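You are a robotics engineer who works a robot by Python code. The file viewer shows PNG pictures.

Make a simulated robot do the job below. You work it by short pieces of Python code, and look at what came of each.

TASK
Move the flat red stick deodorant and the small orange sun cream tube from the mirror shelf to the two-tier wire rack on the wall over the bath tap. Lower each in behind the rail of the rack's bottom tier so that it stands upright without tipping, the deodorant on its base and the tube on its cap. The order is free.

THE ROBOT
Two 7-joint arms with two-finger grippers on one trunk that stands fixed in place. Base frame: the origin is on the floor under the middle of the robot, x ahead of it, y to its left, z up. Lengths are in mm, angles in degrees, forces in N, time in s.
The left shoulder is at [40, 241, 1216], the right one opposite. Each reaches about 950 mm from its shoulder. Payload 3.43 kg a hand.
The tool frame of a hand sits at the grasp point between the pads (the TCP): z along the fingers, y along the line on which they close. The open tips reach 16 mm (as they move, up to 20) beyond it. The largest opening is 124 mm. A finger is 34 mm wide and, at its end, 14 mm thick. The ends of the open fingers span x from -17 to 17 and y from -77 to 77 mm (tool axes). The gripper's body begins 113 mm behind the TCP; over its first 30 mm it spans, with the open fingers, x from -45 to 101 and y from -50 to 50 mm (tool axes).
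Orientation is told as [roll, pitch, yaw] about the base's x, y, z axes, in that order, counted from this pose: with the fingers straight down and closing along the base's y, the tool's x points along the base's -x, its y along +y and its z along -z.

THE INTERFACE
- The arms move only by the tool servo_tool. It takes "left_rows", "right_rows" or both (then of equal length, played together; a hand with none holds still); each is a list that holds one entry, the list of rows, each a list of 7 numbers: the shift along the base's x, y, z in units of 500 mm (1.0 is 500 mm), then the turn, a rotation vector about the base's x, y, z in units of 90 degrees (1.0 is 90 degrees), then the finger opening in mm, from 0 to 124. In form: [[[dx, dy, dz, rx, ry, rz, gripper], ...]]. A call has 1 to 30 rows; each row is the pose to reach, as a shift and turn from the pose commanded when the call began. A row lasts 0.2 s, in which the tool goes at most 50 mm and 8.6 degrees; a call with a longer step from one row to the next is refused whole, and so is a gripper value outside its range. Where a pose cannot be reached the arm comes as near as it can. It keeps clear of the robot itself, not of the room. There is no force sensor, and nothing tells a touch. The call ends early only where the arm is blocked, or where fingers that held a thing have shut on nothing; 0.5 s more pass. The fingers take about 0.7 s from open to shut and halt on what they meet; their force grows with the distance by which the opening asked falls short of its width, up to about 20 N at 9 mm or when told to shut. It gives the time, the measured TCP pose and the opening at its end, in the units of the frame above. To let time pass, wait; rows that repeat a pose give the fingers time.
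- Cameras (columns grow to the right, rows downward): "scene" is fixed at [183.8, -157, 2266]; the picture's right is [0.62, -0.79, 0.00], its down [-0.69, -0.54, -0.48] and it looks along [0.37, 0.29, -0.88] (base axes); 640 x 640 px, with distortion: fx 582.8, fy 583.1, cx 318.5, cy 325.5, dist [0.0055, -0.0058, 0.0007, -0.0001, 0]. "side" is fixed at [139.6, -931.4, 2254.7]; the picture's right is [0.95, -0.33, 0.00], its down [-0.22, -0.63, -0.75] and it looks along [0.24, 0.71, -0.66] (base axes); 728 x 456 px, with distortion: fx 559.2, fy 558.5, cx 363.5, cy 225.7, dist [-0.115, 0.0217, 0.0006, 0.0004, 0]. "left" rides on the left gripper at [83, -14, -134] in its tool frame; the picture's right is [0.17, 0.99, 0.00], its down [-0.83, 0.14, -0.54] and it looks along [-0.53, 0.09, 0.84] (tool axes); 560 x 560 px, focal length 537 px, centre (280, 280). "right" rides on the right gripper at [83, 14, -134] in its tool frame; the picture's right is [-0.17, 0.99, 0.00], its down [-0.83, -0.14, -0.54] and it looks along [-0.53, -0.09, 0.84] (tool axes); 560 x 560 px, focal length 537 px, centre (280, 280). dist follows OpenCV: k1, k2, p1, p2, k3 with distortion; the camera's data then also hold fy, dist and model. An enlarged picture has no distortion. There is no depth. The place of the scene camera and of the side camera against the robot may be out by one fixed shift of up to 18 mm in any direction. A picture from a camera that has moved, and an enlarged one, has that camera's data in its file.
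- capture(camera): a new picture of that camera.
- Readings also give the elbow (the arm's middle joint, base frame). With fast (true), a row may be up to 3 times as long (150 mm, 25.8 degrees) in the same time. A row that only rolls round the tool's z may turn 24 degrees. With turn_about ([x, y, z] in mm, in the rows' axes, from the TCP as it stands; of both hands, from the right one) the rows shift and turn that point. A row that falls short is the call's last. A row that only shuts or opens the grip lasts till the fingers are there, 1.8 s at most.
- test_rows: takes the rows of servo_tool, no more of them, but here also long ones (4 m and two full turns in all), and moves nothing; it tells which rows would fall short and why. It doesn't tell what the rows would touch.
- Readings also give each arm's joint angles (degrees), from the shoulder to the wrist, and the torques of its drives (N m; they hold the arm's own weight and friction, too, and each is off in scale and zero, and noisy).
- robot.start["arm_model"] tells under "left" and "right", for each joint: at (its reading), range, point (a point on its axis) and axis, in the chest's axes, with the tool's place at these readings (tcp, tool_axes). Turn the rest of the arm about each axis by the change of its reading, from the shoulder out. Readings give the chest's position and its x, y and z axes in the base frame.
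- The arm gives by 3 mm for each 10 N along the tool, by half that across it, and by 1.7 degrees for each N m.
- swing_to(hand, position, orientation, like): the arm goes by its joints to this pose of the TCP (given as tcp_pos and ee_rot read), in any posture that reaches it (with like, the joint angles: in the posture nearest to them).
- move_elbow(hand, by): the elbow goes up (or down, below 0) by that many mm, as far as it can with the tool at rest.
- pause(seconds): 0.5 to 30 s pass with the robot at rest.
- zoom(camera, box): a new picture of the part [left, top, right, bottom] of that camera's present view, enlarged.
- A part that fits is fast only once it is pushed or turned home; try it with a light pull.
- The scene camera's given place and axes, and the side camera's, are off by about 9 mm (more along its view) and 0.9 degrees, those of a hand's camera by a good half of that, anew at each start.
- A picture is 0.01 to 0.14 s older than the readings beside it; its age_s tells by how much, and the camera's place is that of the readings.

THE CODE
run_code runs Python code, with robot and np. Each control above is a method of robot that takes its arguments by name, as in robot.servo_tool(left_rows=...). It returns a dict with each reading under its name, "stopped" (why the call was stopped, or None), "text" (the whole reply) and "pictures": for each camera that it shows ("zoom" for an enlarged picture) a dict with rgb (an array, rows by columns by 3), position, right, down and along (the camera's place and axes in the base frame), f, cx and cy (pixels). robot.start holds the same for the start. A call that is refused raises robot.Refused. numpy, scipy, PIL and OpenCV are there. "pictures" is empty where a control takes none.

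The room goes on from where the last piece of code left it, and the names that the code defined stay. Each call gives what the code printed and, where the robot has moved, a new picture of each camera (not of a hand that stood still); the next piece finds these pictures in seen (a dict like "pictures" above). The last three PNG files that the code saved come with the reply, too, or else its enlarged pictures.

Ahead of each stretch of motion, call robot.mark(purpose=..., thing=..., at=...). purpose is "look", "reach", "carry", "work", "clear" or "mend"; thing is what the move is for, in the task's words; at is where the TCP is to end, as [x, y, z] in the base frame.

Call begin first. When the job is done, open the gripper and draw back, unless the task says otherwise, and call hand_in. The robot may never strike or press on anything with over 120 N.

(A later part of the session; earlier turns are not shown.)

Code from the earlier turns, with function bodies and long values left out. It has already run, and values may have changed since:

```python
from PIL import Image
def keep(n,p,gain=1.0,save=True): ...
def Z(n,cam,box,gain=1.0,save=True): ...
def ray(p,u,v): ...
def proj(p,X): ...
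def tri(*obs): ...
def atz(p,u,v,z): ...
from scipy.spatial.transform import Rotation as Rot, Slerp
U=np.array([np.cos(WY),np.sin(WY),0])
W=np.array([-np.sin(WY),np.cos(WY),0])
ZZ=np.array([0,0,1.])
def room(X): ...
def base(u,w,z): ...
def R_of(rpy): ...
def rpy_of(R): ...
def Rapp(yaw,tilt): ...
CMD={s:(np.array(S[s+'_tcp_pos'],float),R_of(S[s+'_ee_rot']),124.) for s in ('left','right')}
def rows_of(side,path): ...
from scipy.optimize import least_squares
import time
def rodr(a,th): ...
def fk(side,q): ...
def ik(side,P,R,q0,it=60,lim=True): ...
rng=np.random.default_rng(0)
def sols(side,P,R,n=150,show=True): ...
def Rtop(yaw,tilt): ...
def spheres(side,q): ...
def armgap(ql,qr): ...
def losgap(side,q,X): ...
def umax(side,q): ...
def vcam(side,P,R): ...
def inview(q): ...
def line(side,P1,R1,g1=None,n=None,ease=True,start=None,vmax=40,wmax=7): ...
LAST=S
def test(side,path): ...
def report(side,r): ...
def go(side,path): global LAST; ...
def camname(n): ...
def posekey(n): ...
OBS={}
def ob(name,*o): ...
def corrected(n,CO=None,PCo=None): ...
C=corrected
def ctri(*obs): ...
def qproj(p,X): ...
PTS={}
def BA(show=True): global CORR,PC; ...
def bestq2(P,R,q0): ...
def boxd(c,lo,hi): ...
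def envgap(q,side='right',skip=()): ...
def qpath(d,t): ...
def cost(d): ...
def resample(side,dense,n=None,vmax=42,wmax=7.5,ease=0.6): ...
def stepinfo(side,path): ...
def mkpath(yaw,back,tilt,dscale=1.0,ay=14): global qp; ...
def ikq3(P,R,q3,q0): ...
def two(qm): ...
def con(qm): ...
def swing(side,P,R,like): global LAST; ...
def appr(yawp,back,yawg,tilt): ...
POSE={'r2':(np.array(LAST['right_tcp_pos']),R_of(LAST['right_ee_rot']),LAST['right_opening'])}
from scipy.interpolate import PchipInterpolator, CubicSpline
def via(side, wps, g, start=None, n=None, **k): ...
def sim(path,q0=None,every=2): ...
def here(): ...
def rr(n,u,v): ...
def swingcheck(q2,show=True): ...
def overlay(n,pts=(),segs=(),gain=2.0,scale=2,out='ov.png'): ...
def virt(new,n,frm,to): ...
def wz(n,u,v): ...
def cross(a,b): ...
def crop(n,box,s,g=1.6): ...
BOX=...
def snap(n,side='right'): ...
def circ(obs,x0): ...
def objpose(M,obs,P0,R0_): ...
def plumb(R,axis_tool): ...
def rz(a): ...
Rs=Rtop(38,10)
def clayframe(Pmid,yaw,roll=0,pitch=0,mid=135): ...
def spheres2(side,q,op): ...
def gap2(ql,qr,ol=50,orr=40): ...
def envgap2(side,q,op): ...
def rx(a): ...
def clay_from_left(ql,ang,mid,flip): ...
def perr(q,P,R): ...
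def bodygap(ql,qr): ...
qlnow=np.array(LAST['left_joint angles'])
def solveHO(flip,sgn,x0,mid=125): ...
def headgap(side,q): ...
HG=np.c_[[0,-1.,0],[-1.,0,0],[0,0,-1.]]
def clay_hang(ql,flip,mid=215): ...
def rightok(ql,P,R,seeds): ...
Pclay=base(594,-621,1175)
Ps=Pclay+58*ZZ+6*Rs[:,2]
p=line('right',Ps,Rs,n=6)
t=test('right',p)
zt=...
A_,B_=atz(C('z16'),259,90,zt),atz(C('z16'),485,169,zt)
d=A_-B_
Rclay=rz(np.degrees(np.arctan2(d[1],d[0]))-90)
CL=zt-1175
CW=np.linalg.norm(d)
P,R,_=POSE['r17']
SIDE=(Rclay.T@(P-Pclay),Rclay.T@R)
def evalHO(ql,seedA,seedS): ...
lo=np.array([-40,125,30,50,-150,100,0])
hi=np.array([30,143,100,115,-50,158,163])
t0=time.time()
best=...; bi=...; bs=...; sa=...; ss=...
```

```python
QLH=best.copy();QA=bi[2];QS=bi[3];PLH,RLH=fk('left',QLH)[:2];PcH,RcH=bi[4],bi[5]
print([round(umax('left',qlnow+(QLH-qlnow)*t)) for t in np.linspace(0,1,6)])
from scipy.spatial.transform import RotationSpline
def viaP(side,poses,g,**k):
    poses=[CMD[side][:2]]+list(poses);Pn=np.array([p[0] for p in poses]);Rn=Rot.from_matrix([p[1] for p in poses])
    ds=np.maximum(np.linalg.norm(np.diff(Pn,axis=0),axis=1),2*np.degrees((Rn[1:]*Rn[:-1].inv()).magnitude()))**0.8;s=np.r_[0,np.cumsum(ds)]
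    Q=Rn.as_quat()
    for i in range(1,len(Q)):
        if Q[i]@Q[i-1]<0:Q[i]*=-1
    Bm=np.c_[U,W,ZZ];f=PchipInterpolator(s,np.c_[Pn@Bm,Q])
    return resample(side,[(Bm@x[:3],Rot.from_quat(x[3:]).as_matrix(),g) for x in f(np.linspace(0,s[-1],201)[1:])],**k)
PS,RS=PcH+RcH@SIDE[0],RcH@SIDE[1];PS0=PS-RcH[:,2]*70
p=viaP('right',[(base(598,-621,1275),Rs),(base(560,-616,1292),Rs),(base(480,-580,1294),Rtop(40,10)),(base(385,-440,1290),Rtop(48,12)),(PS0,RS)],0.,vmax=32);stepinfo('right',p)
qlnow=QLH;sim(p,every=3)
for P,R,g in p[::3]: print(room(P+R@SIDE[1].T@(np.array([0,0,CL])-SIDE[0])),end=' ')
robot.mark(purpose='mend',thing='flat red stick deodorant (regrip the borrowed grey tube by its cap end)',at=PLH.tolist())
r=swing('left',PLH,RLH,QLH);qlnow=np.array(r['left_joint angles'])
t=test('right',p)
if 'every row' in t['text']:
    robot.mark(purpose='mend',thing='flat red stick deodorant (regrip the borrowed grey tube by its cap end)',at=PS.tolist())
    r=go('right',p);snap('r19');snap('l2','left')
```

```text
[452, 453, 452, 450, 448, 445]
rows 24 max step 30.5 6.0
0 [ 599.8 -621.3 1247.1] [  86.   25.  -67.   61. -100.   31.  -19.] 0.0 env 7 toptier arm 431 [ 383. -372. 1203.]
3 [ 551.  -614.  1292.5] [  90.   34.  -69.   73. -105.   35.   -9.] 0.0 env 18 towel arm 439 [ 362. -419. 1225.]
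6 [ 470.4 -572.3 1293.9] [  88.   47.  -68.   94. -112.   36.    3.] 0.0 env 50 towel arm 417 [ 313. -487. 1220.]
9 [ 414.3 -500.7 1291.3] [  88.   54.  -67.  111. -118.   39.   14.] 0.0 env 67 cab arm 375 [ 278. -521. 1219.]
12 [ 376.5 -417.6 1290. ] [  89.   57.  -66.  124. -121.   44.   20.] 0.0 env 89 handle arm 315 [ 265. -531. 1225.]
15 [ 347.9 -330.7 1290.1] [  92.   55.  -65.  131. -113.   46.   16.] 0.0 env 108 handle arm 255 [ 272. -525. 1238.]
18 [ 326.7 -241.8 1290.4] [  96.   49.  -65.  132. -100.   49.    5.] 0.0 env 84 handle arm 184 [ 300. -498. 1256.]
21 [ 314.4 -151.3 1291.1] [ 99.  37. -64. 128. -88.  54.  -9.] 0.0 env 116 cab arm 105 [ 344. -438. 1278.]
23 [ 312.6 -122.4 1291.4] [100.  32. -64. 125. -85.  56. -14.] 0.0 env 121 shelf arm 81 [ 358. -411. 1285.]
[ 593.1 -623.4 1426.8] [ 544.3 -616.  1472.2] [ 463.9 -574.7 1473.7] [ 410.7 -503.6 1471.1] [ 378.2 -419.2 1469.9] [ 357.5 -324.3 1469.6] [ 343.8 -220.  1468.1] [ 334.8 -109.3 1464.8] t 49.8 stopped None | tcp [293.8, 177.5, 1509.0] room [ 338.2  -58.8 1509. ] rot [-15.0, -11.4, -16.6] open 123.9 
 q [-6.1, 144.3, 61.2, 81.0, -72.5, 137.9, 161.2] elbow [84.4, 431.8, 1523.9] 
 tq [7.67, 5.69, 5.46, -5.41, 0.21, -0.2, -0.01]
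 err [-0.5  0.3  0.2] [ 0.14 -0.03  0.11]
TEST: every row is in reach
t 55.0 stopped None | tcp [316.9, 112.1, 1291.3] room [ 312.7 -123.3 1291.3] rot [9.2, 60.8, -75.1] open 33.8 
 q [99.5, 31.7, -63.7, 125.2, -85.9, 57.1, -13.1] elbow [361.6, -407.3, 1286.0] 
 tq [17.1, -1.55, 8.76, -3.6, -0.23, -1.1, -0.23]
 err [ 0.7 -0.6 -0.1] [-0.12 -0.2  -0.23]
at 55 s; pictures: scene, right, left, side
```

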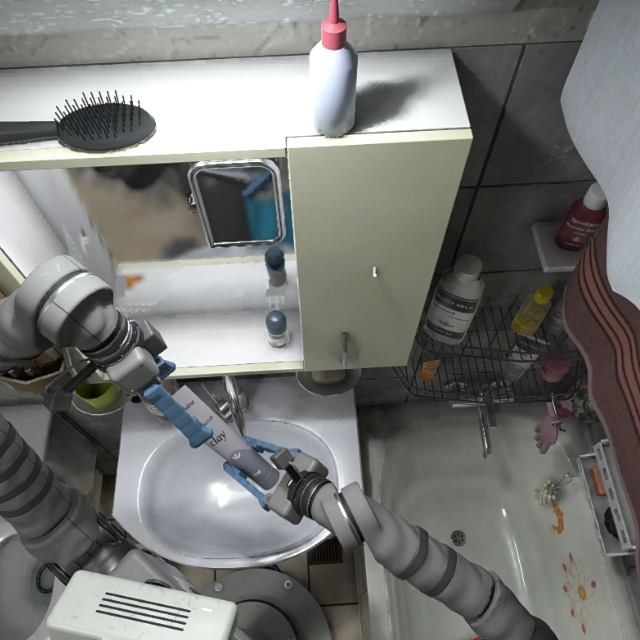

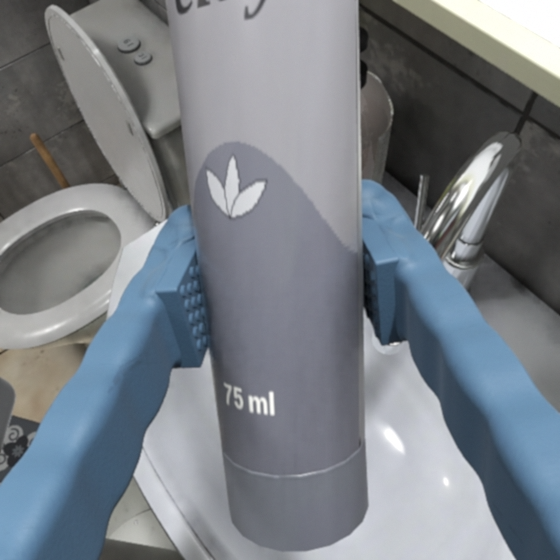

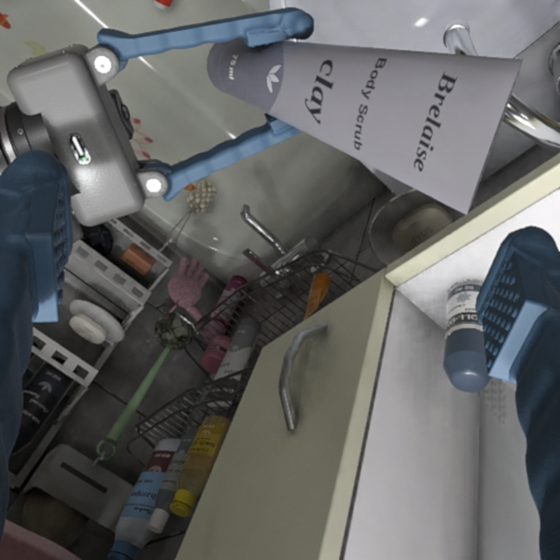

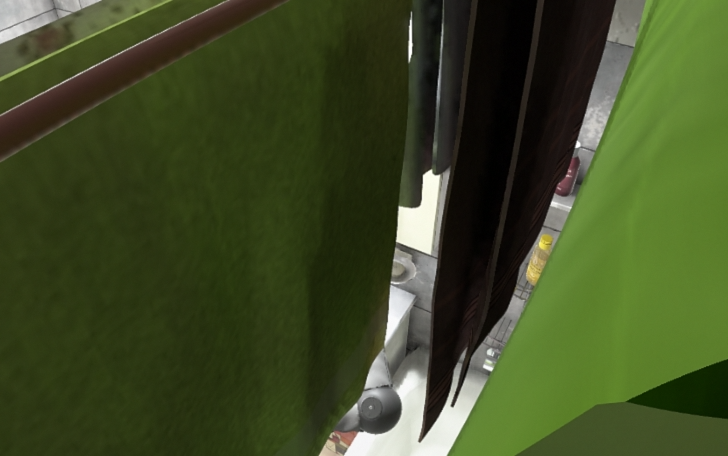

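```python
snap('r20');snap('l3','left');Z('z19','scene',[155,365,295,505],1.0)
Image.fromarray(np.hstack([crop('r20',(0,0,560,560),1,1.),crop('l3',(0,0,560,560),1,1.3)])).save('two.png')
```

```text
at 55 s; pictures: z19.png, two.png
```

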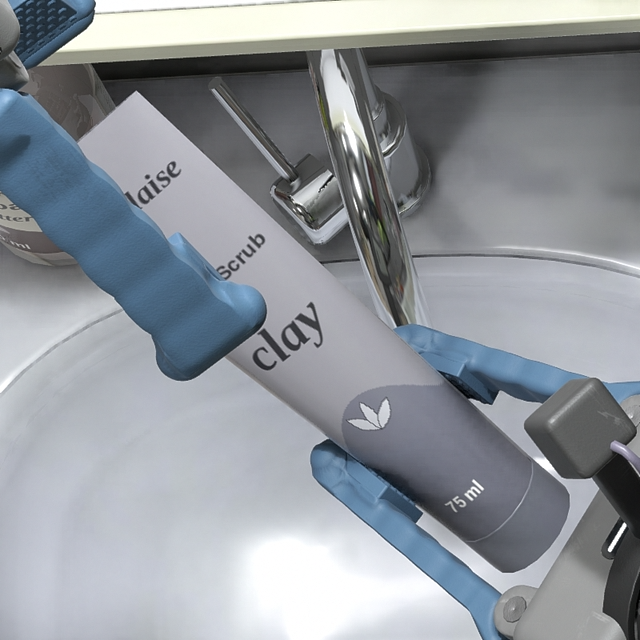

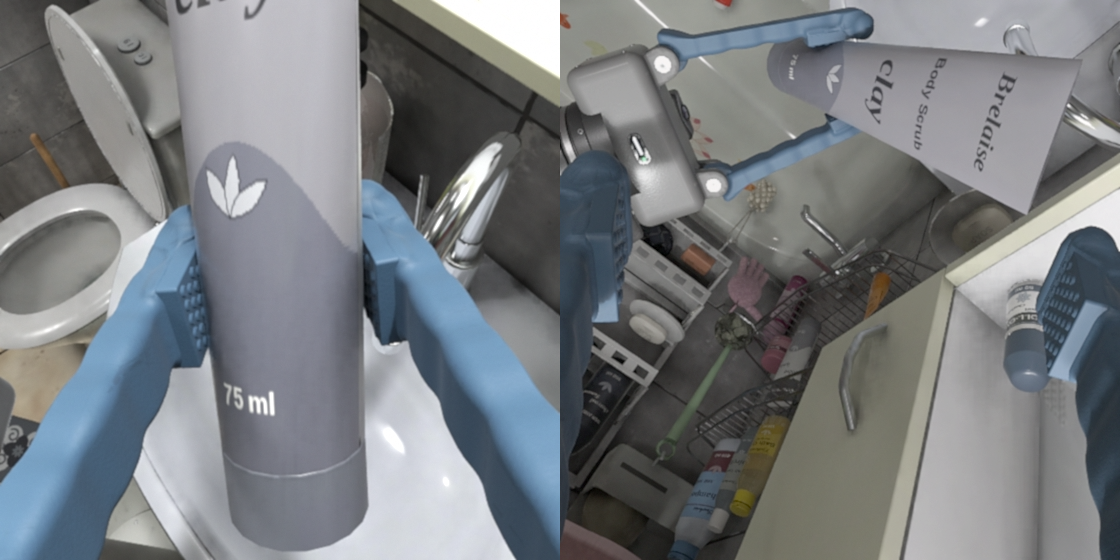

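```python
CM={'cL':np.array([0,CW/2,CL]),'cR':np.array([0,-CW/2,CL]),'leaf':Rclay.T@(PTS['clayleaf']-Pclay),'75':Rclay.T@(PTS['75clay']-Pclay)}
X,e=ctri(('r15',276,217),('r16',273,381));print(Rclay.T@(X-Pclay),e);CM['75']=Rclay.T@(X-Pclay)
X,e=ctri(('r15',257,116),('r16',239,250),('z16',194,483));print(Rclay.T@(X-Pclay),e);CM['leaf']=Rclay.T@(X-Pclay)
P,R,_=POSE['r20'];Rg0=Rot.from_rotvec(-R[:,1]*np.radians(38)).as_matrix()@R@SIDE[1].T
Po,Ro=objpose(CM,[('r20','leaf',(229,216)),('r20','75',(249,401)),('l3','cL',(521,60)),('l3','cR',(469,215)),('l3','leaf',(268,79)),('l3','75',(233,68)),('z19','cR',(136,91)),('z19','leaf',(379,428)),('z19','75',(464,496))],P-Rg0@SIDE[0],Rg0)
SIDE=(Ro.T@(P-Po),Ro.T@R);print('tcp in clay',SIDE[0],'axis in tool',R.T@Ro[:,2],'n in tool',R.T@Ro[:,0],'top',room(Po+Ro[:,2]*CL))
PL_,RL_,_=POSE['l3'];RcH=RL_@HG@rz(180);PcH=PL_-RcH@[0,0,CL-22]
PS,RS=PcH+RcH@SIDE[0],RcH@SIDE[1];PS0=PS-RcH[:,2]*60
p=line('right',PS0,RS);stepinfo('right',p);q=sim(p,every=2);sim([(PS,RS,0)],q);t=test('right',p+[(PS,RS,0.)])
for P,R,g in p: print(room(P+R@SIDE[1].T@(np.array([0,0,CL])-SIDE[0])),end=' ')
```

```text
[-19.34226843  -0.44286506  41.3       ] [0.2, 0.2]
[-17.94277854   0.2509851   85.9       ] [0.4, 0.5, 0.1]
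pose delta [-4.97 -3.86 -7.09 10.48  0.7  -4.61] rms 1.9
tcp in clay [11.54640322  6.89296219 64.48135163] axis in tool [0.95183473 0.06884159 0.29878334] n in tool [-0.29474608  0.47390471  0.82978254] top [ 381.4  -25.2 1421.4]
rows 6 max step 4.0 6.3
0 [ 313.3 -121.5 1292.7] [ 97.  32. -63. 126. -85.  55. -14.] 0.0 env 120 shelf arm 86 [ 361. -412. 1270.]
2 [ 316.4 -117.8 1298.3] [ 88.  33. -60. 128. -84.  45. -17.] 0.0 env 119 shelf arm 110 [ 363. -417. 1218.]
4 [ 319.4 -114.2 1303.8] [ 77.  32. -56. 129. -81.  37. -24.] 0.0 env 119 shelf arm 135 [ 362. -410. 1161.]
5 [ 320.2 -113.3 1305.2] [ 75.  31. -55. 128. -80.  36. -27.] 0.0 env 119 shelf arm 141 [ 361. -406. 1146.]
0 [ 327.4  -95.3 1362. ] [ 83.  27. -54. 125. -81.  36. -19.] 0.0 env 131 cab arm 93 [ 379. -382. 1195.]
TEST: every row is in reach
[ 375.8  -30.7 1428.9] [ 367.9  -37.5 1440.4] [ 357.9  -47.  1453. ] [ 347.8  -57.6 1463.9] [ 339.4  -66.8 1471.3] [ 335.   -72.1 1474.8]
at 55 s; pictures: scene, side
```

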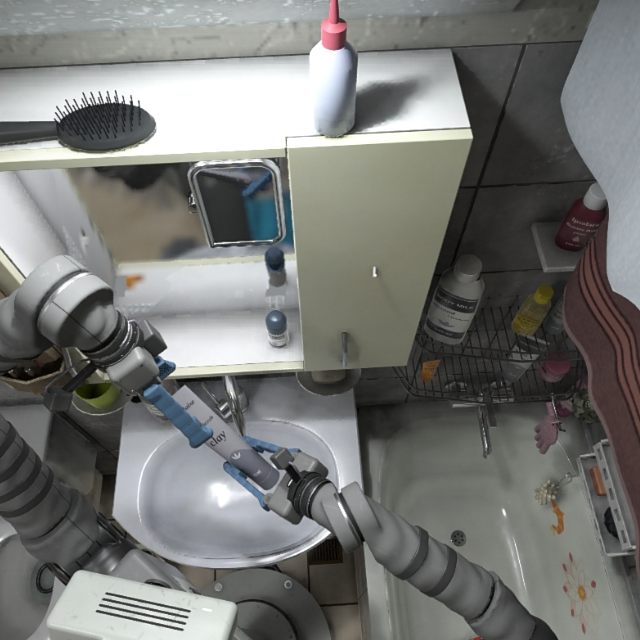

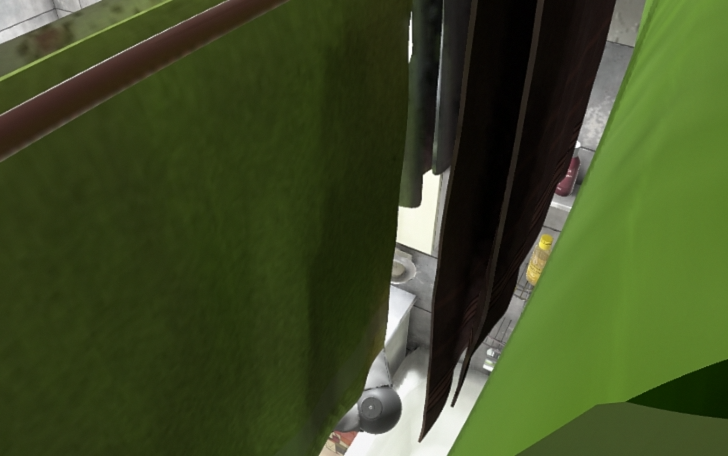

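```python
robot.mark(purpose='mend',thing='flat red stick deodorant (regrip the borrowed grey tube by its cap end)',at=PS.tolist())
r=go('right',p);snap('r21');snap('l4','left')
P,R,_=POSE['r21'];Ro=R@SIDE[1].T;Po=P-Ro@SIDE[0]
for k in CM: print(k,np.round(proj(C('l4'),Po+Ro@CM[k])),np.round(proj(C('r21'),Po+Ro@CM[k])))
```

```text
t 56.7 stopped None | tcp [315.3, 124.7, 1305.0] room [ 319.8 -112.7 1305. ] rot [78.0, 83.0, -0.4] open 33.8 
 q [75.5, 31.1, -56.0, 128.4, -80.0, 35.1, -26.6] elbow [361.5, -408.8, 1150.3] 
 tq [17.99, -1.12, 8.74, -1.03, 0.05, -1.27, -0.21]
 err [-0.6  0.1 -0.2] [-0.13 -0.2  -0.18]
cL [305. 119.] [  87. -575.]
cR [274. 275.] [ 359. -879.]
leaf [253.  85.] [230. 213.]
75 [253.  69.] [249. 402.]
at 57 s; pictures: scene, right, side
```

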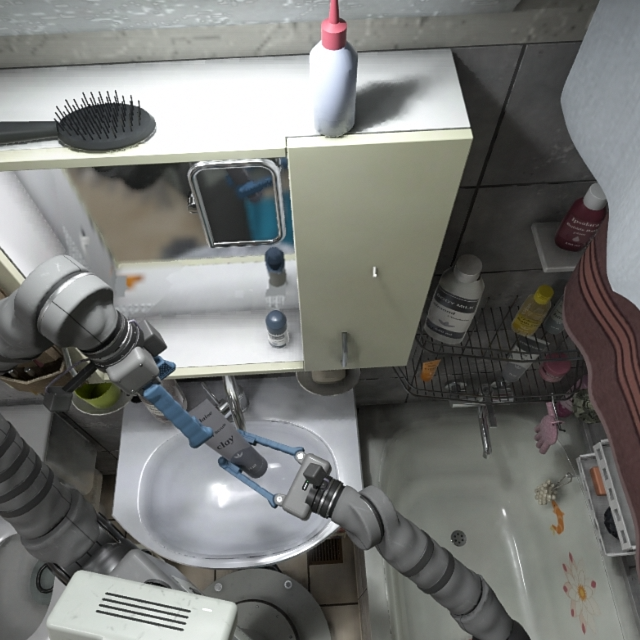

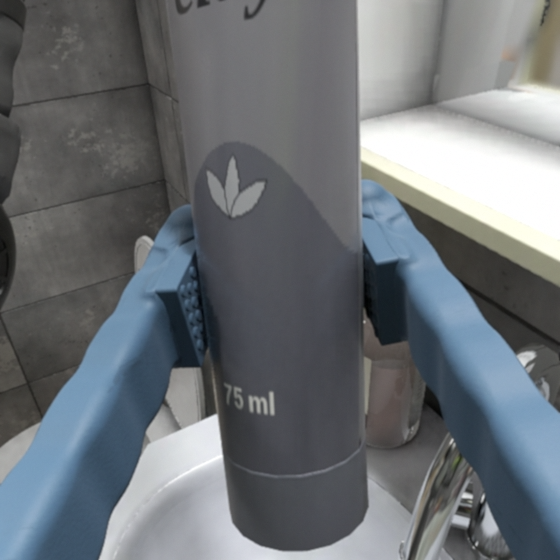

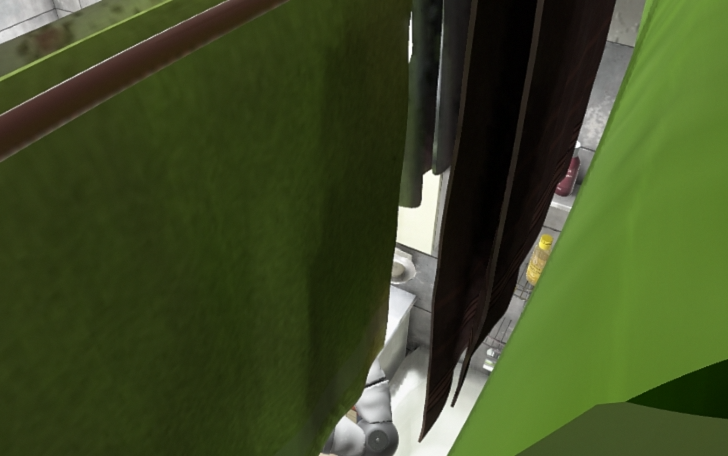

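```python
def go2(pl,pr):
    global LAST
    r=robot.servo_tool(left_rows=[rows_of('left',pl)],right_rows=[rows_of('right',pr)]);LAST=r
    CMD['left']=pl[-1];CMD['right']=pr[-1];report('left',r);report('right',r);return r
PS=PS+RcH[:,2]*6
p=line('right',PS,RS,n=4)
r=go2([(CMD['left'][0],CMD['left'][1],34.)]*4,p);snap('l5','left');snap('r22')
Z('l5a','left',[130,130,430,430],1.3);Z('z20','scene',[140,370,260,490],1.2)
```

```text
t 58.2 stopped None | tcp [293.8, 177.3, 1509.0] room [ 338.1  -58.9 1509. ] rot [-14.9, -11.4, -16.7] open 34.1 
 q [-6.1, 144.2, 61.2, 81.0, -72.3, 137.8, 161.2] elbow [88.0, 432.2, 1525.2] 
 tq [8.37, 5.32, 5.09, -5.38, 0.16, -0.12, 0.06]
 err [-0.5  0.1  0.2] [ 0.23 -0.06  0.03]
t 58.2 stopped None | tcp [308.8, 145.4, 1366.8] room [ 328.4  -92.9 1366.8] rot [78.0, 83.0, -0.4] open 33.8 
 q [84.8, 26.4, -55.1, 124.1, -81.3, 35.7, -17.9] elbow [381.6, -381.4, 1203.8] 
 tq [17.71, -1.32, 8.55, -2.19, -0.21, -1.29, -0.18]
 err [-0.1  0.7 -0.8] [-0.13 -0.2  -0.18]
at 58 s; pictures: scene, right, left, side, l5a.png, z20.png
```

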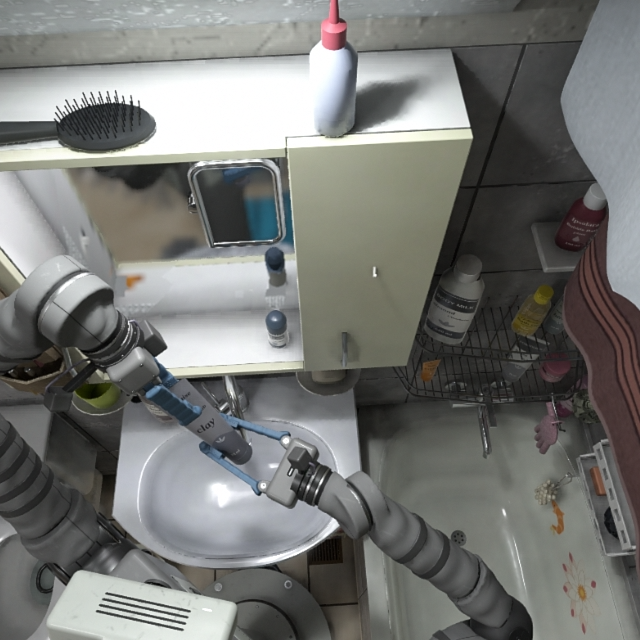

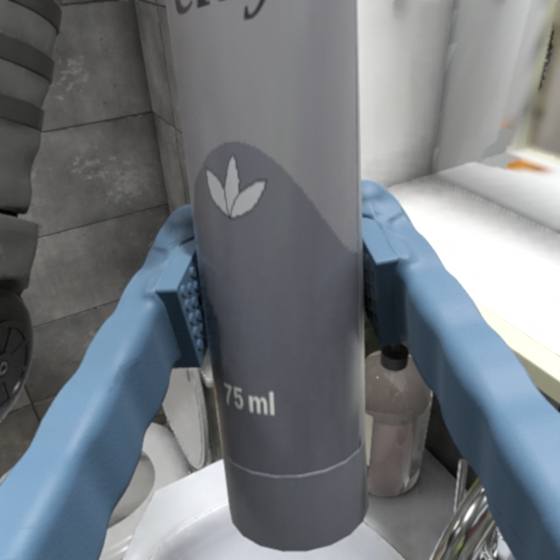

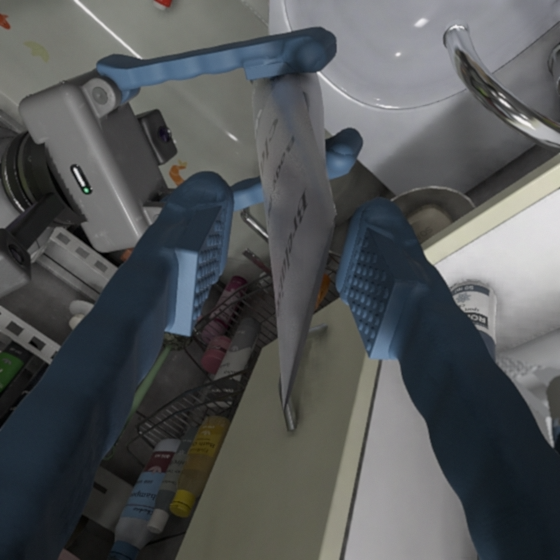

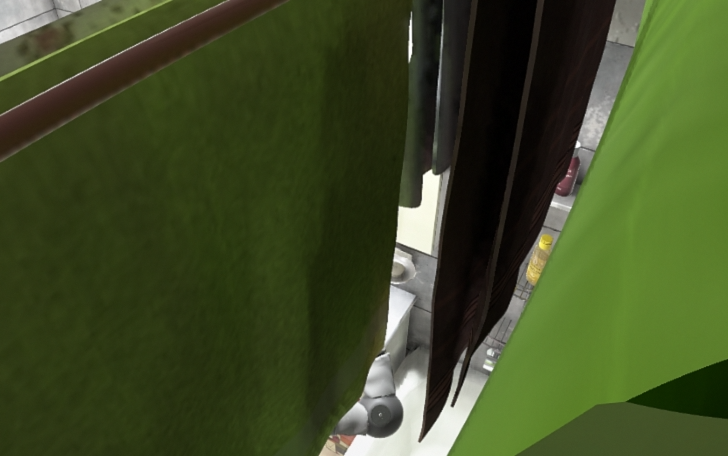

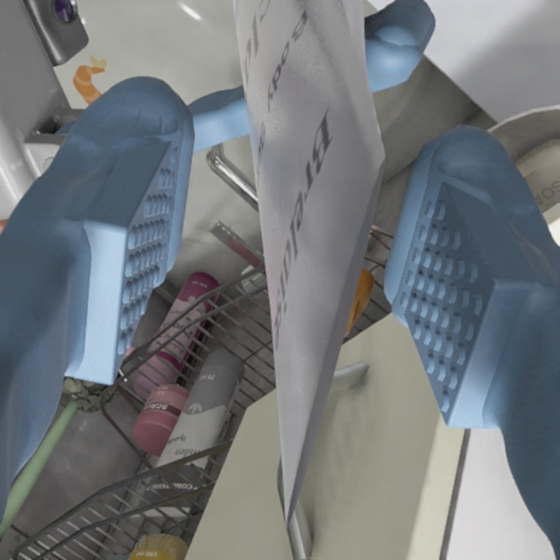

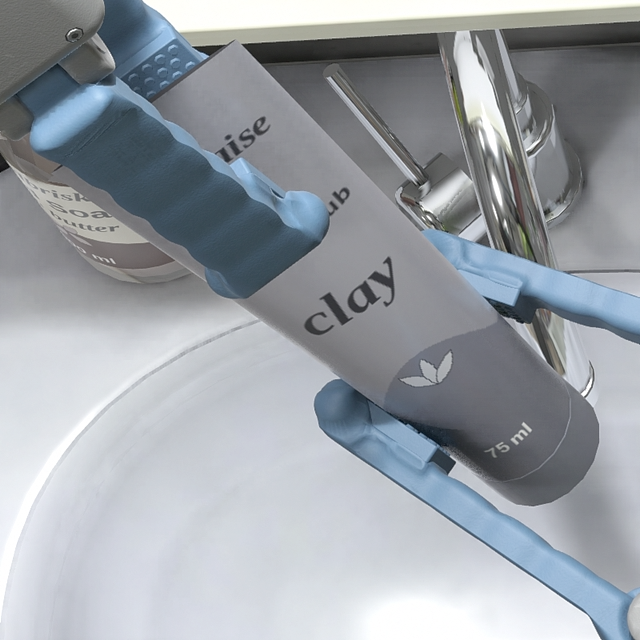

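```python
P,R,_=POSE['r22'];Ro=R@SIDE[1].T;Po=P-Ro@SIDE[0]
Po,Ro=objpose(CM,[('r22','leaf',(229,216)),('r22','75',(249,401)),('l5a','cL',(384,160)),('l5a','cR',(287,522)),('z20','cR',(237,40)),('z20','leaf',(437,385)),('z20','75',(508,440))],Po,Ro)
PL_,RL_,_=POSE['l5'];cs=[RL_.T@(Po+Ro@CM[k]-PL_) for k in('cL','cR')];print(np.round(cs,1),np.round(RL_.T@Ro[:,2],3))
off=RL_.T@(Po+Ro@[0,0,CL-40]-PL_);print(off)
if abs(off[1])>1.5: r=go('right',line('right',PS-RL_@[off[0],off[1],0],RS,n=2))
r=go('left',[(CMD['left'][0],CMD['left'][1],0.)]);snap('l6','left');snap('r23')
```

```text
pose delta [-0.8   1.99 -0.56  0.11  0.25 -1.18] rms 2.88
[[ 30.    5.  -28. ]
 [-27.6   3.8 -27.7]] [-0.006  0.007 -1.   ]
[ 1.45817738  4.12821914 12.14265811]
t 59.0 stopped None | tcp [308.9, 141.2, 1369.2] room [ 325.8  -96.1 1369.2] rot [78.0, 82.9, -0.4] open 33.8 
 q [84.7, 26.9, -54.6, 124.3, -80.8, 36.2, -18.3] elbow [377.3, -387.1, 1202.7] 
 tq [18.19, -0.34, 8.6, -2.43, -0.08, -1.15, -0.23]
 err [-0.   0.7  0.2] [-0.13 -0.3  -0.18]
t 60.0 stopped None | tcp [293.7, 177.4, 1508.9] room [ 338.   -58.8 1508.9] rot [-15.0, -11.4, -16.9] open 8.1 
 q [-6.1, 144.2, 61.3, 81.0, -72.3, 137.8, 161.1] elbow [88.0, 432.2, 1525.2] 
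 tq [7.35, 6.43, 5.09, -5.84, -0.01, -0.12, 0.09]
 err [-0.6  0.2  0.1] [ 0.14 -0.04 -0.19]
at 60 s; pictures: scene, right, left, side
```

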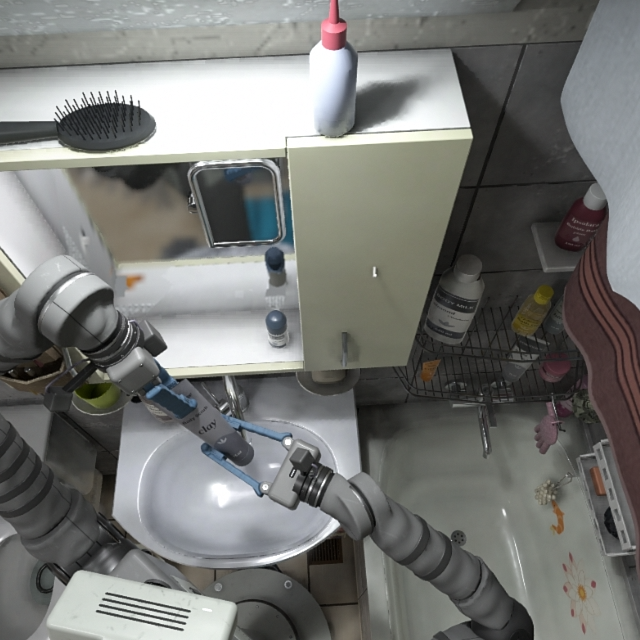

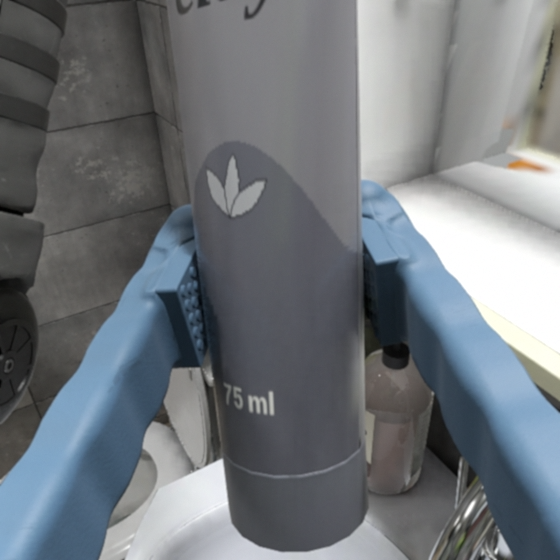

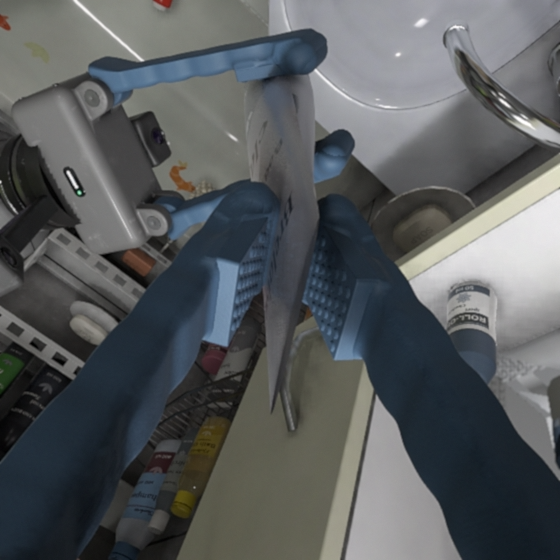

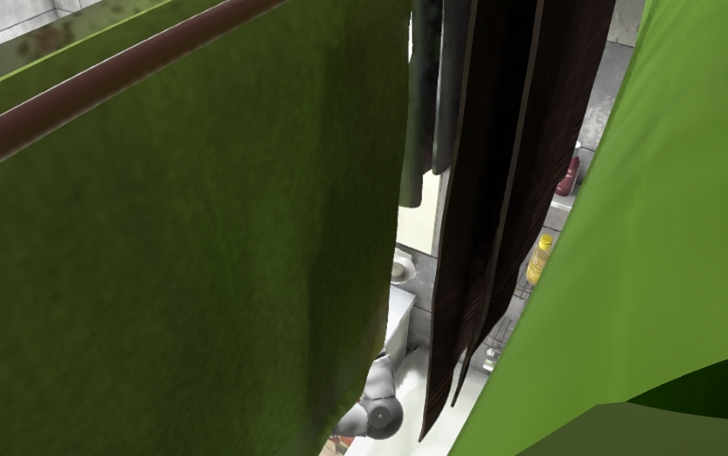

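```python
dP=POSE['r23'][0]-POSE['r22'][0];PcH,RcH=Po+dP,Ro
RA=RcH@rz(90);PA0=PcH-42*RcH[:,2]
Pn,Rn,_=CMD['right']
p=viaP('right',[(Pn-RcH[:,2]*85-Rn[:,2]*12,Slerp([0,1],Rot.from_matrix([Rn,RA]))(0.1).as_matrix()),(PA0,RA)],66.,vmax=30);stepinfo('right',p);q=sim(p,every=3);sim([(PcH+38*RcH[:,2],RA,66)],q);t=test('right',p+[(PcH+38*RcH[:,2],RA,66.)])
if 'every row' in t['text']:
    r=go('right',[(Pn,Rn,66.)])
    if r['left_opening']>6.5: r=go('right',p);snap('r24');snap('l7','left');print(r['left_opening'])
```

```text
rows 21 max step 29.7 7.4
0 [ 323.6 -100.2 1361. ] [ 83.  28. -54. 125. -81.  36. -19.] 0.0 env 131 cab arm 98 [ 375. -390. 1193.]
3 [ 309.  -131.3 1291.9] [ 71.  37. -57. 135. -88.  26. -25.] 0.0 env 129 cab arm 172 [ 337. -440. 1132.]
6 [ 307.6 -134.5 1279.5] [  57.   35.  -55.  142. -137.   21.   -5.] 0.0 env 142 cab arm 189 [ 314. -430. 1059.]
9 [ 307.2 -135.4 1275.5] [  38.   26.  -52.  144. -164.   18.  -12.] 0.0 env 117 basin arm 187 [ 266. -382.  962.]
12 [ 307.  -135.8 1273.3] [  24.   17.  -51.  139. -164.    2.  -36.] 0.0 env 59 basin arm 185 [ 205. -327.  899.]
15 [ 306.9 -136.  1272.2] [  20.   11.  -52.  129. -164.  -21.  -47.] 0.0 env 24 basin arm 190 [ 183. -288.  880.]
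18 [ 306.8 -136.1 1271.6] [  21.    4.  -52.  117. -164.  -45.  -53.] 0.0 env -9 basin arm 201 [ 188. -244.  879.]
20 [ 306.8 -136.2 1271.6] [  22.    2.  -51.  113. -164.  -53.  -54.] 0.0 env -13 basin arm 206 [ 193. -229.  881.]
0 [ 317.2 -112.4 1347.3] [  29.   -4.  -52.  116. -163.  -38.  -62.] 0.0 env -8 basin arm 126 [ 232. -191.  906.]
TEST: every row is in reach
t 61.0 stopped None | tcp [308.9, 141.2, 1369.3] room [ 325.8  -96.1 1369.3] rot [78.3, 83.3, -0.1] open 65.9 
 q [84.5, 26.8, -54.4, 124.2, -80.5, 36.3, -18.7] elbow [377.1, -384.2, 1201.5] 
 tq [18.79, -0.25, 7.97, -1.98, -0.25, -1.09, -0.13]
 err [-0.   0.7  0.3] [-0.09  0.1  -0.18]
t 65.8 stopped None | tcp [320.5, 98.7, 1271.4] room [ 306.6 -135.8 1271.4] rot [164.7, -11.1, -17.9] open 65.9 
 q [31.4, 8.5, -61.5, 112.9, -143.1, -55.7, -71.3] elbow [242.3, -270.7, 910.3] 
 tq [13.55, -7.17, 5.26, 3.87, -0.01, -0.25, -0.2]
 err [-0.4  0.2 -0.2] [0.04 0.15 0.11]
8.1
at 66 s; pictures: scene, right, side
```

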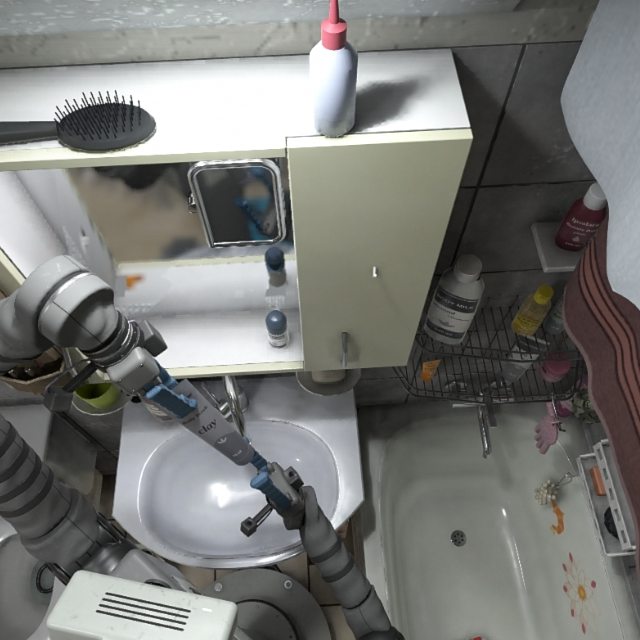

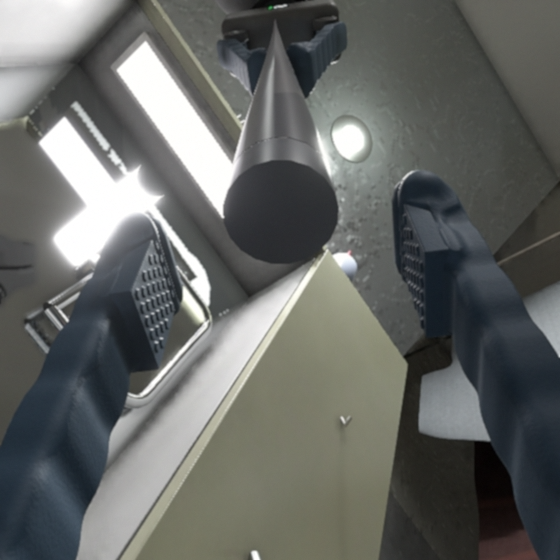

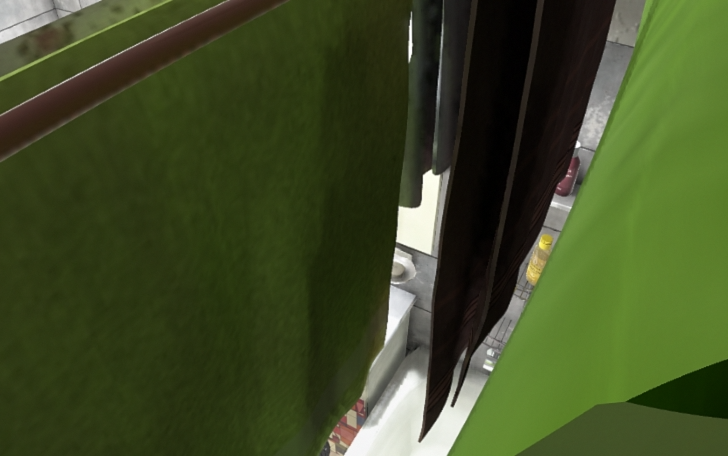

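```python
P,R,_=POSE['r24']
def capfit(n,uvs,Po,Ro,extra=(),rad=19.3):
    def f(x):
        Rr=Rot.from_rotvec(x[3:],degrees=True).as_matrix()@Ro;Pp=Po+x[:3];o=[]
        for uv in uvs:
            c,d=ray(C(n),*uv);c=Rr.T@(c-Pp);d=Rr.T@d;X=c-d*c[2]/d[2];o.append(3*(np.hypot(X[0],X[1])-rad))
        for m,k,uv in extra:o+=list(qproj(C(m),Pp+Rr@CM[k])-uv)
        return np.r_[o,x/10]
    s=least_squares(f,np.zeros(6));print(np.round(s.x,2),np.round(np.sqrt(np.mean(s.fun**2)),2));return Po+s.x[:3],Rot.from_rotvec(s.x[3:],degrees=True).as_matrix()@Ro
Po,Ro=capfit('r24',[(223,213),(338,208),(282,264),(279,160),(240,249),(323,247)],PcH,RcH,[('r24','cL',(276,21))])
print('cap in tool',np.round(R.T@(Po-P),1),np.round(R.T@Ro,3))
overlay('r24',[Po+Ro@[19.3*np.cos(a_),19.3*np.sin(a_),0] for a_ in np.linspace(0,6.28,16)]+[Po+Ro@CM['cL']],gain=1.3,scale=1,out='ov.png');overlay('l7',[Po+Ro@CM[k] for k in('cL','cR')],gain=1.3,scale=1,out='ov2.png')
```

```text
[ 0.17  1.82 -5.64  0.12 -0.07  0.89] 0.17
cap in tool [-0.1 -0.1 37. ] [[ 0.012  1.     0.01 ]
 [-1.     0.012  0.008]
 [ 0.008 -0.01   1.   ]]
at 66 s; pictures: ov.png, ov2.png
```

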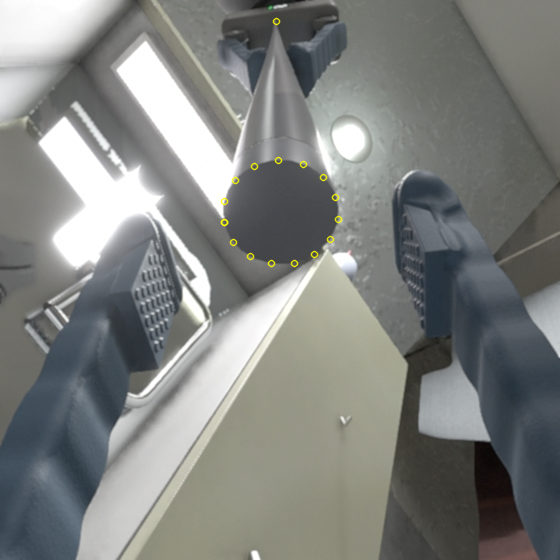

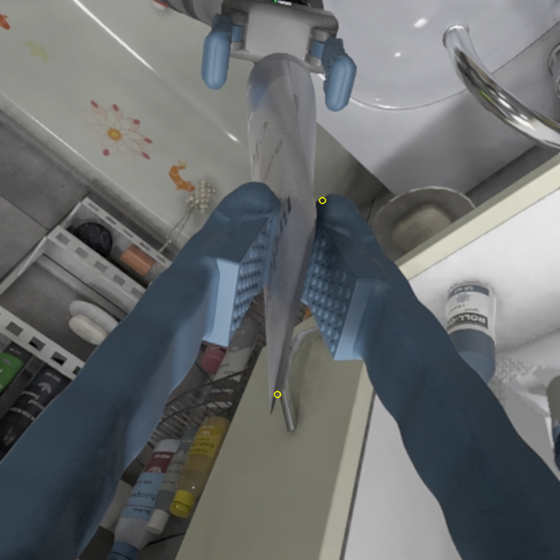

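```python
PA=CMD['right'][0]+RA[:,2]*79
p=line('right',PA,RA,g1=56.,n=5);t=test('right',p)
if 'every row' in t['text']:
    robot.mark(purpose='mend',thing='flat red stick deodorant (regrip the borrowed grey tube by its cap end)',at=PA.tolist())
    r=go('right',p)
    if not r['stopped']:
        r=go('right',[(PA,RA,0.)]);snap('r25')
        if 25<r['right_opening']<42:
            r=go('left',[(CMD['left'][0],CMD['left'][1],50.)]);snap('r26');snap('l8','left');print(r['right_opening'])
            Image.fromarray(np.hstack([crop(n,(100,0,480,560),1,1.5) for n in('r25','r26')])).save('two.png')
```

```text
TEST: every row is in reach
t 67.4 stopped None | tcp [311.6, 123.5, 1346.8] room [ 316.2 -111.2 1346.8] rot [164.7, -10.9, -18.1] open 55.4 
 q [37.9, 2.3, -60.3, 115.8, -138.6, -43.1, -81.8] elbow [277.2, -229.2, 936.1] 
 tq [15.07, -8.57, 5.44, 3.78, 0.02, -0.24, -0.22]
 err [-1.6  0.5  0.4] [ 0.1   0.34 -0.09]
t 69.0 stopped None | tcp [311.6, 123.6, 1346.9] room [ 316.3 -111.1 1346.9] rot [164.7, -11.0, -17.9] open 35.0 
 q [37.9, 2.2, -60.3, 115.8, -138.6, -43.1, -81.8] elbow [277.6, -230.6, 936.7] 
 tq [14.71, -7.57, 5.12, 3.52, -0.04, -0.35, -0.18]
 err [-1.6  0.6  0.5] [0.07 0.25 0.11]
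t 70.0 stopped None | tcp [293.8, 177.3, 1508.6] room [ 338.1  -58.9 1508.6] rot [-15.0, -11.3, -16.8] open 50.1 
 q [-6.1, 144.2, 61.2, 81.0, -72.3, 137.8, 161.2] elbow [88.0, 432.2, 1525.2] 
 tq [8.01, 6.19, 5.14, -5.39, 0.15, -0.09, 0.05]
 err [-0.5  0.1 -0.2] [ 0.16  0.06 -0.09]
35.0
at 70 s; pictures: scene, right, left, side, two.png
```

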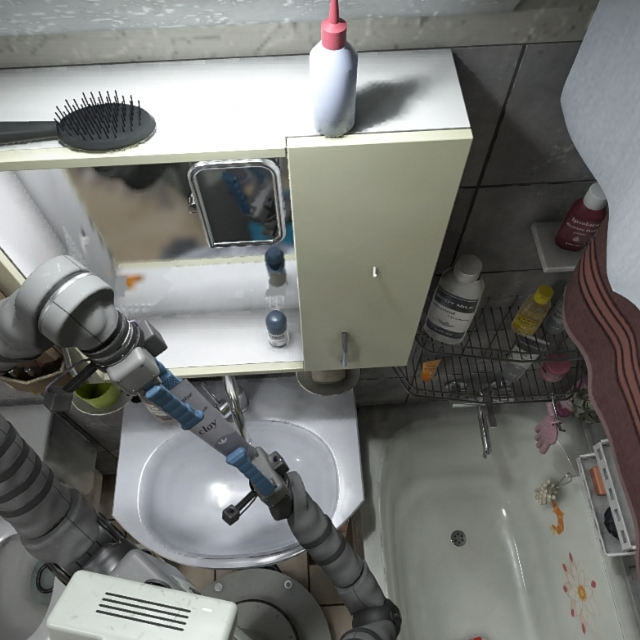

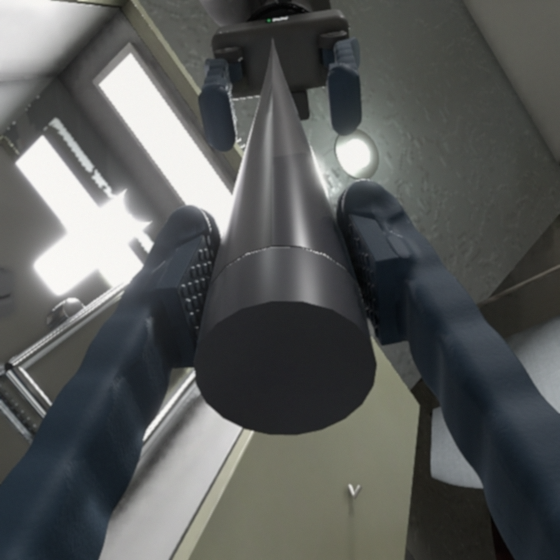

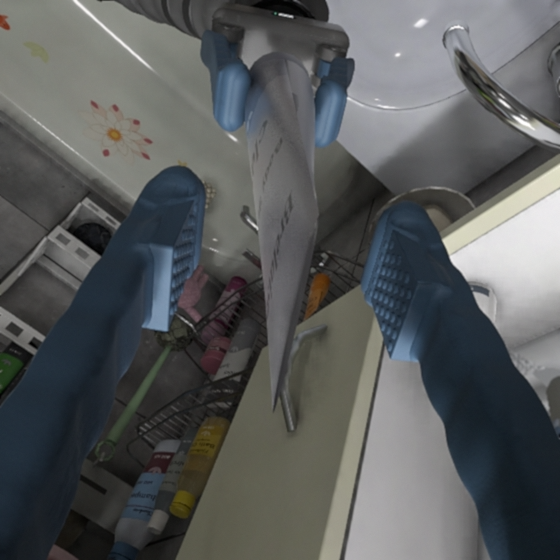

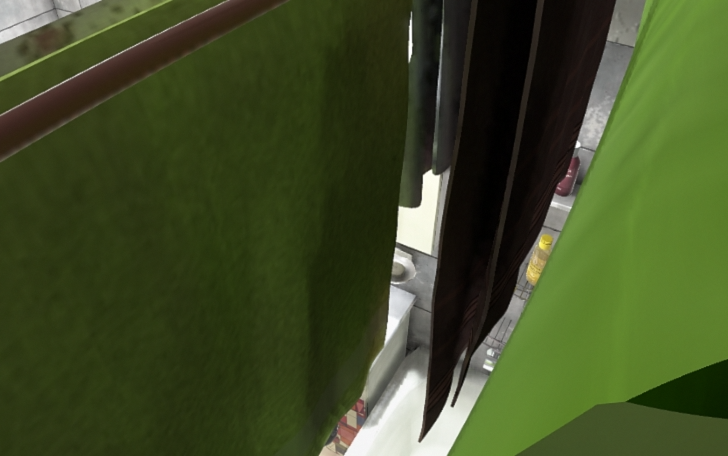

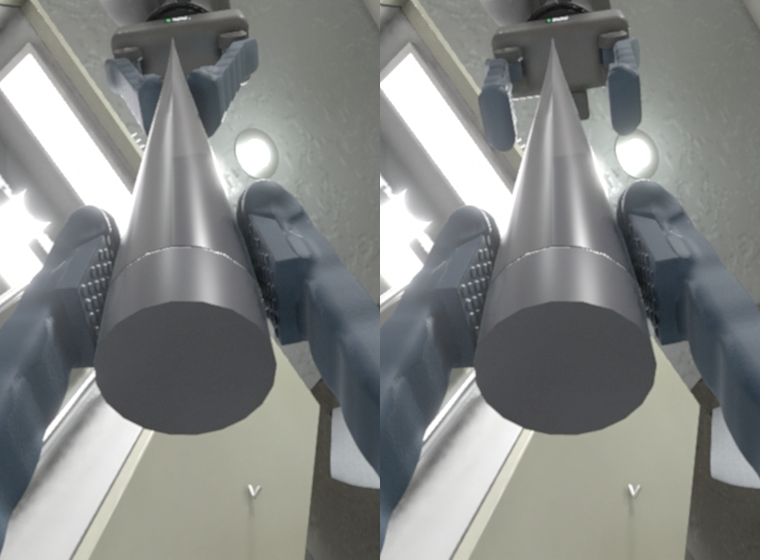

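```python
P,R,_=POSE['r26']
Po,Ro=capfit('r26',[(195,358),(376,363),(287,434),(284,301),(217,410),(350,416)],Po,Ro,[('r26','cL',(273,39)),('l8','cR',(273,413))])
AX=(R.T@(Po-P),R.T@Ro);TIP=AX[0]+AX[1]@[0,0,CL];print(np.round(AX[0],1),np.round(TIP,1))
for n,o in [('soap',[('s_scene',598,482),('l2',138,262)]),('shelf corner',[('z13',455,317),('l2',170,250)]),('beads',[('s_scene',546,492),('s_right',126,259)]),('hand',[('s_scene',546,433),('s_right',148,355)]),('spout',[('s_scene',488,455),('s_right',203,270)])]:
    X,e=ctri(*o);print(n,room(X),e)
BOX.update({'rim':([-900,-425,0],[650,-340,610]),'farwall':([-900,-1200,0],[650,-985,2400]),'wallshelf':([50,-1040,850],[470,-900,1500]),'beads':([300,-960,550],[450,-850,900]),'bathtap':([430,-740,700],[650,-560,900]),'lowtier':([480,-900,800],[650,-445,972]),'green':([-700,-600,1480],[-20,-540,2200])})
BOX['basin']=([110,-200,700],[650,250,900]);BOX['basin2']=([170,-330,700],[650,-200,900])
def Rb(psi,th):
    psi,th=np.radians([psi,th]);z=np.array([np.sin(th)*np.cos(psi),np.sin(th)*np.sin(psi),np.cos(th)]);x=np.array([-np.sin(psi),np.cos(psi),0]);return np.c_[x,np.cross(z,x),z]
def wr(u,w,z,psi,th): R=Rb(psi,th);return (base(u,w,z)+245*R[:,2],R)
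def fullgap(q,op=40,ext=200):
    a,ra=spheres2('right',q,op);P,R,_,_=fk('right',q)
    if ext: a=np.r_[a,[P+R[:,2]*d for d in np.linspace(30,ext-20,5)]];ra=np.r_[ra,[30]*5]
    c=np.c_[a@U,a@W,a[:,2]];g={k:(boxd(c,np.array(lo),np.array(hi))-ra).min() for k,(lo,hi) in BOX.items()};k=min(g,key=g.get);return round(g[k]),k
def sim2(path,q0=None,every=3,op=40,ext=200):
    q=np.array(LAST['right_joint angles'] if q0 is None else q0,float);m=(1e9,'')
    for i,(P,R,g) in enumerate(path):
        q,e=ik('right',P,R,q);f=fullgap(q,op,ext);m=min(m,f)
        if every and(i%every==0 or i==len(path)-1): print(i,'tip',np.round(room(P+R[:,2]*ext)),np.round(q),round(e,3),f,'elb',np.round(room(fk('right',q)[2][3])))
    return q,m
Pn,Rn,_=CMD['right']
p=viaP('right',[(Pn-70*Rn[:,2],Rn),wr(215,-330,1050,50,20),wr(120,-430,1040,12,55),wr(70,-450,1020,-10,100),wr(10,-500,920,-30,140),wr(-40,-575,750,-39,155)],0.,vmax=36,wmax=6.5);stepinfo('right',p);print(sim2(p)[1])
t=test('right',p[:24])
```

```text
[ 1.28 -1.93  5.47 -0.57  0.02  0.48] 1.47
[ -3.    0.5 -38.2] [  0.5   0.2 200.9]
soap [ 345.8 -944.9  812.5] [4.2, 4.2]
shelf corner [ 404.3 -930.6  744.9] [14.4, 14.4]
beads [ 377.6 -914.1  537.3] [1.4, 1.4]
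hand [ 450.7 -814.8  886.3] [0.1, 0.1]
spout [ 458.6 -721.6  685.3] [1.2, 1.2]
rows 40 max step 35.4 6.4
0 tip [ 342.  -54. 1525.] [  37.    3.  -61.  115. -139.  -45.  -81.] 0.0 (39, 'basin2') elb [  54. -358.  933.]
3 tip [ 336. -110. 1470.] [  33.   12.  -60.  115. -138.  -55.  -75.] 0.0 (37, 'basin2') elb [  -2. -385.  919.]
6 tip [ 356. -245. 1470.] [  26.   19.  -48.  120. -132.  -49.  -82.] 0.0 (49, 'basin2') elb [ -59. -394.  906.]
9 tip [ 382. -380. 1452.] [  19.   22.  -34.  122. -126.  -39.  -95.] 0.0 (72, 'basin2') elb [-103. -387.  896.]
12 tip [ 414. -486. 1395.] [  11.   21.  -22.  124. -123.  -24. -112.] 0.0 (78, 'cab') elb [-137. -363.  882.]
15 tip [ 436. -590. 1312.] [   5.    9.   -6.  125. -125.    1. -133.] 0.0 (99, 'basin2') elb [-120. -289.  857.]
18 tip [ 435. -684. 1196.] [   4.   -9.   10.  127. -147.   30. -138.] 0.0 (80, 'toptier') elb [ -54. -205.  856.]
21 tip [ 398. -756. 1059.] [   8.  -23.   25.  128. -164.   53. -150.] 0.009 (27, 'basin') elb [  15. -158.  880.]
24 tip [ 328. -795.  910.] [   4.  -23.   32.  123. -164.   51. -151.] 0.143 (43, 'beads') elb [  -8. -143.  874.]
27 tip [ 236. -796.  770.] [  -1.  -23.   40.  119. -164.   52. -149.] 0.26 (64, 'beads') elb [ -30. -127.  870.]
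30 tip [ 145. -780.  644.] [  -9.  -23.   38.  116. -164.   43. -137.] 0.365 (108, 'basin') elb [-70. -92. 872.]
33 tip [  74. -765.  527.] [  -8.  -23.   44.  106. -164.   41. -137.] 0.403 (104, 'rim') elb [ -64. -100.  870.]
36 tip [  19. -759.  416.] [   5.  -23.   60.   87. -164.   43. -148.] 0.426 (45, 'rim') elb [ -18. -147.  870.]
39 tip [  -7. -760.  347.] [  39.   59.  -97.   73. -164.   40.    3.] 0.149 (157, 'rim') elb [-224. -519. 1046.]
(27, 'basin')
TEST: every row is in reach
at 70 s; pictures: scene, side
```

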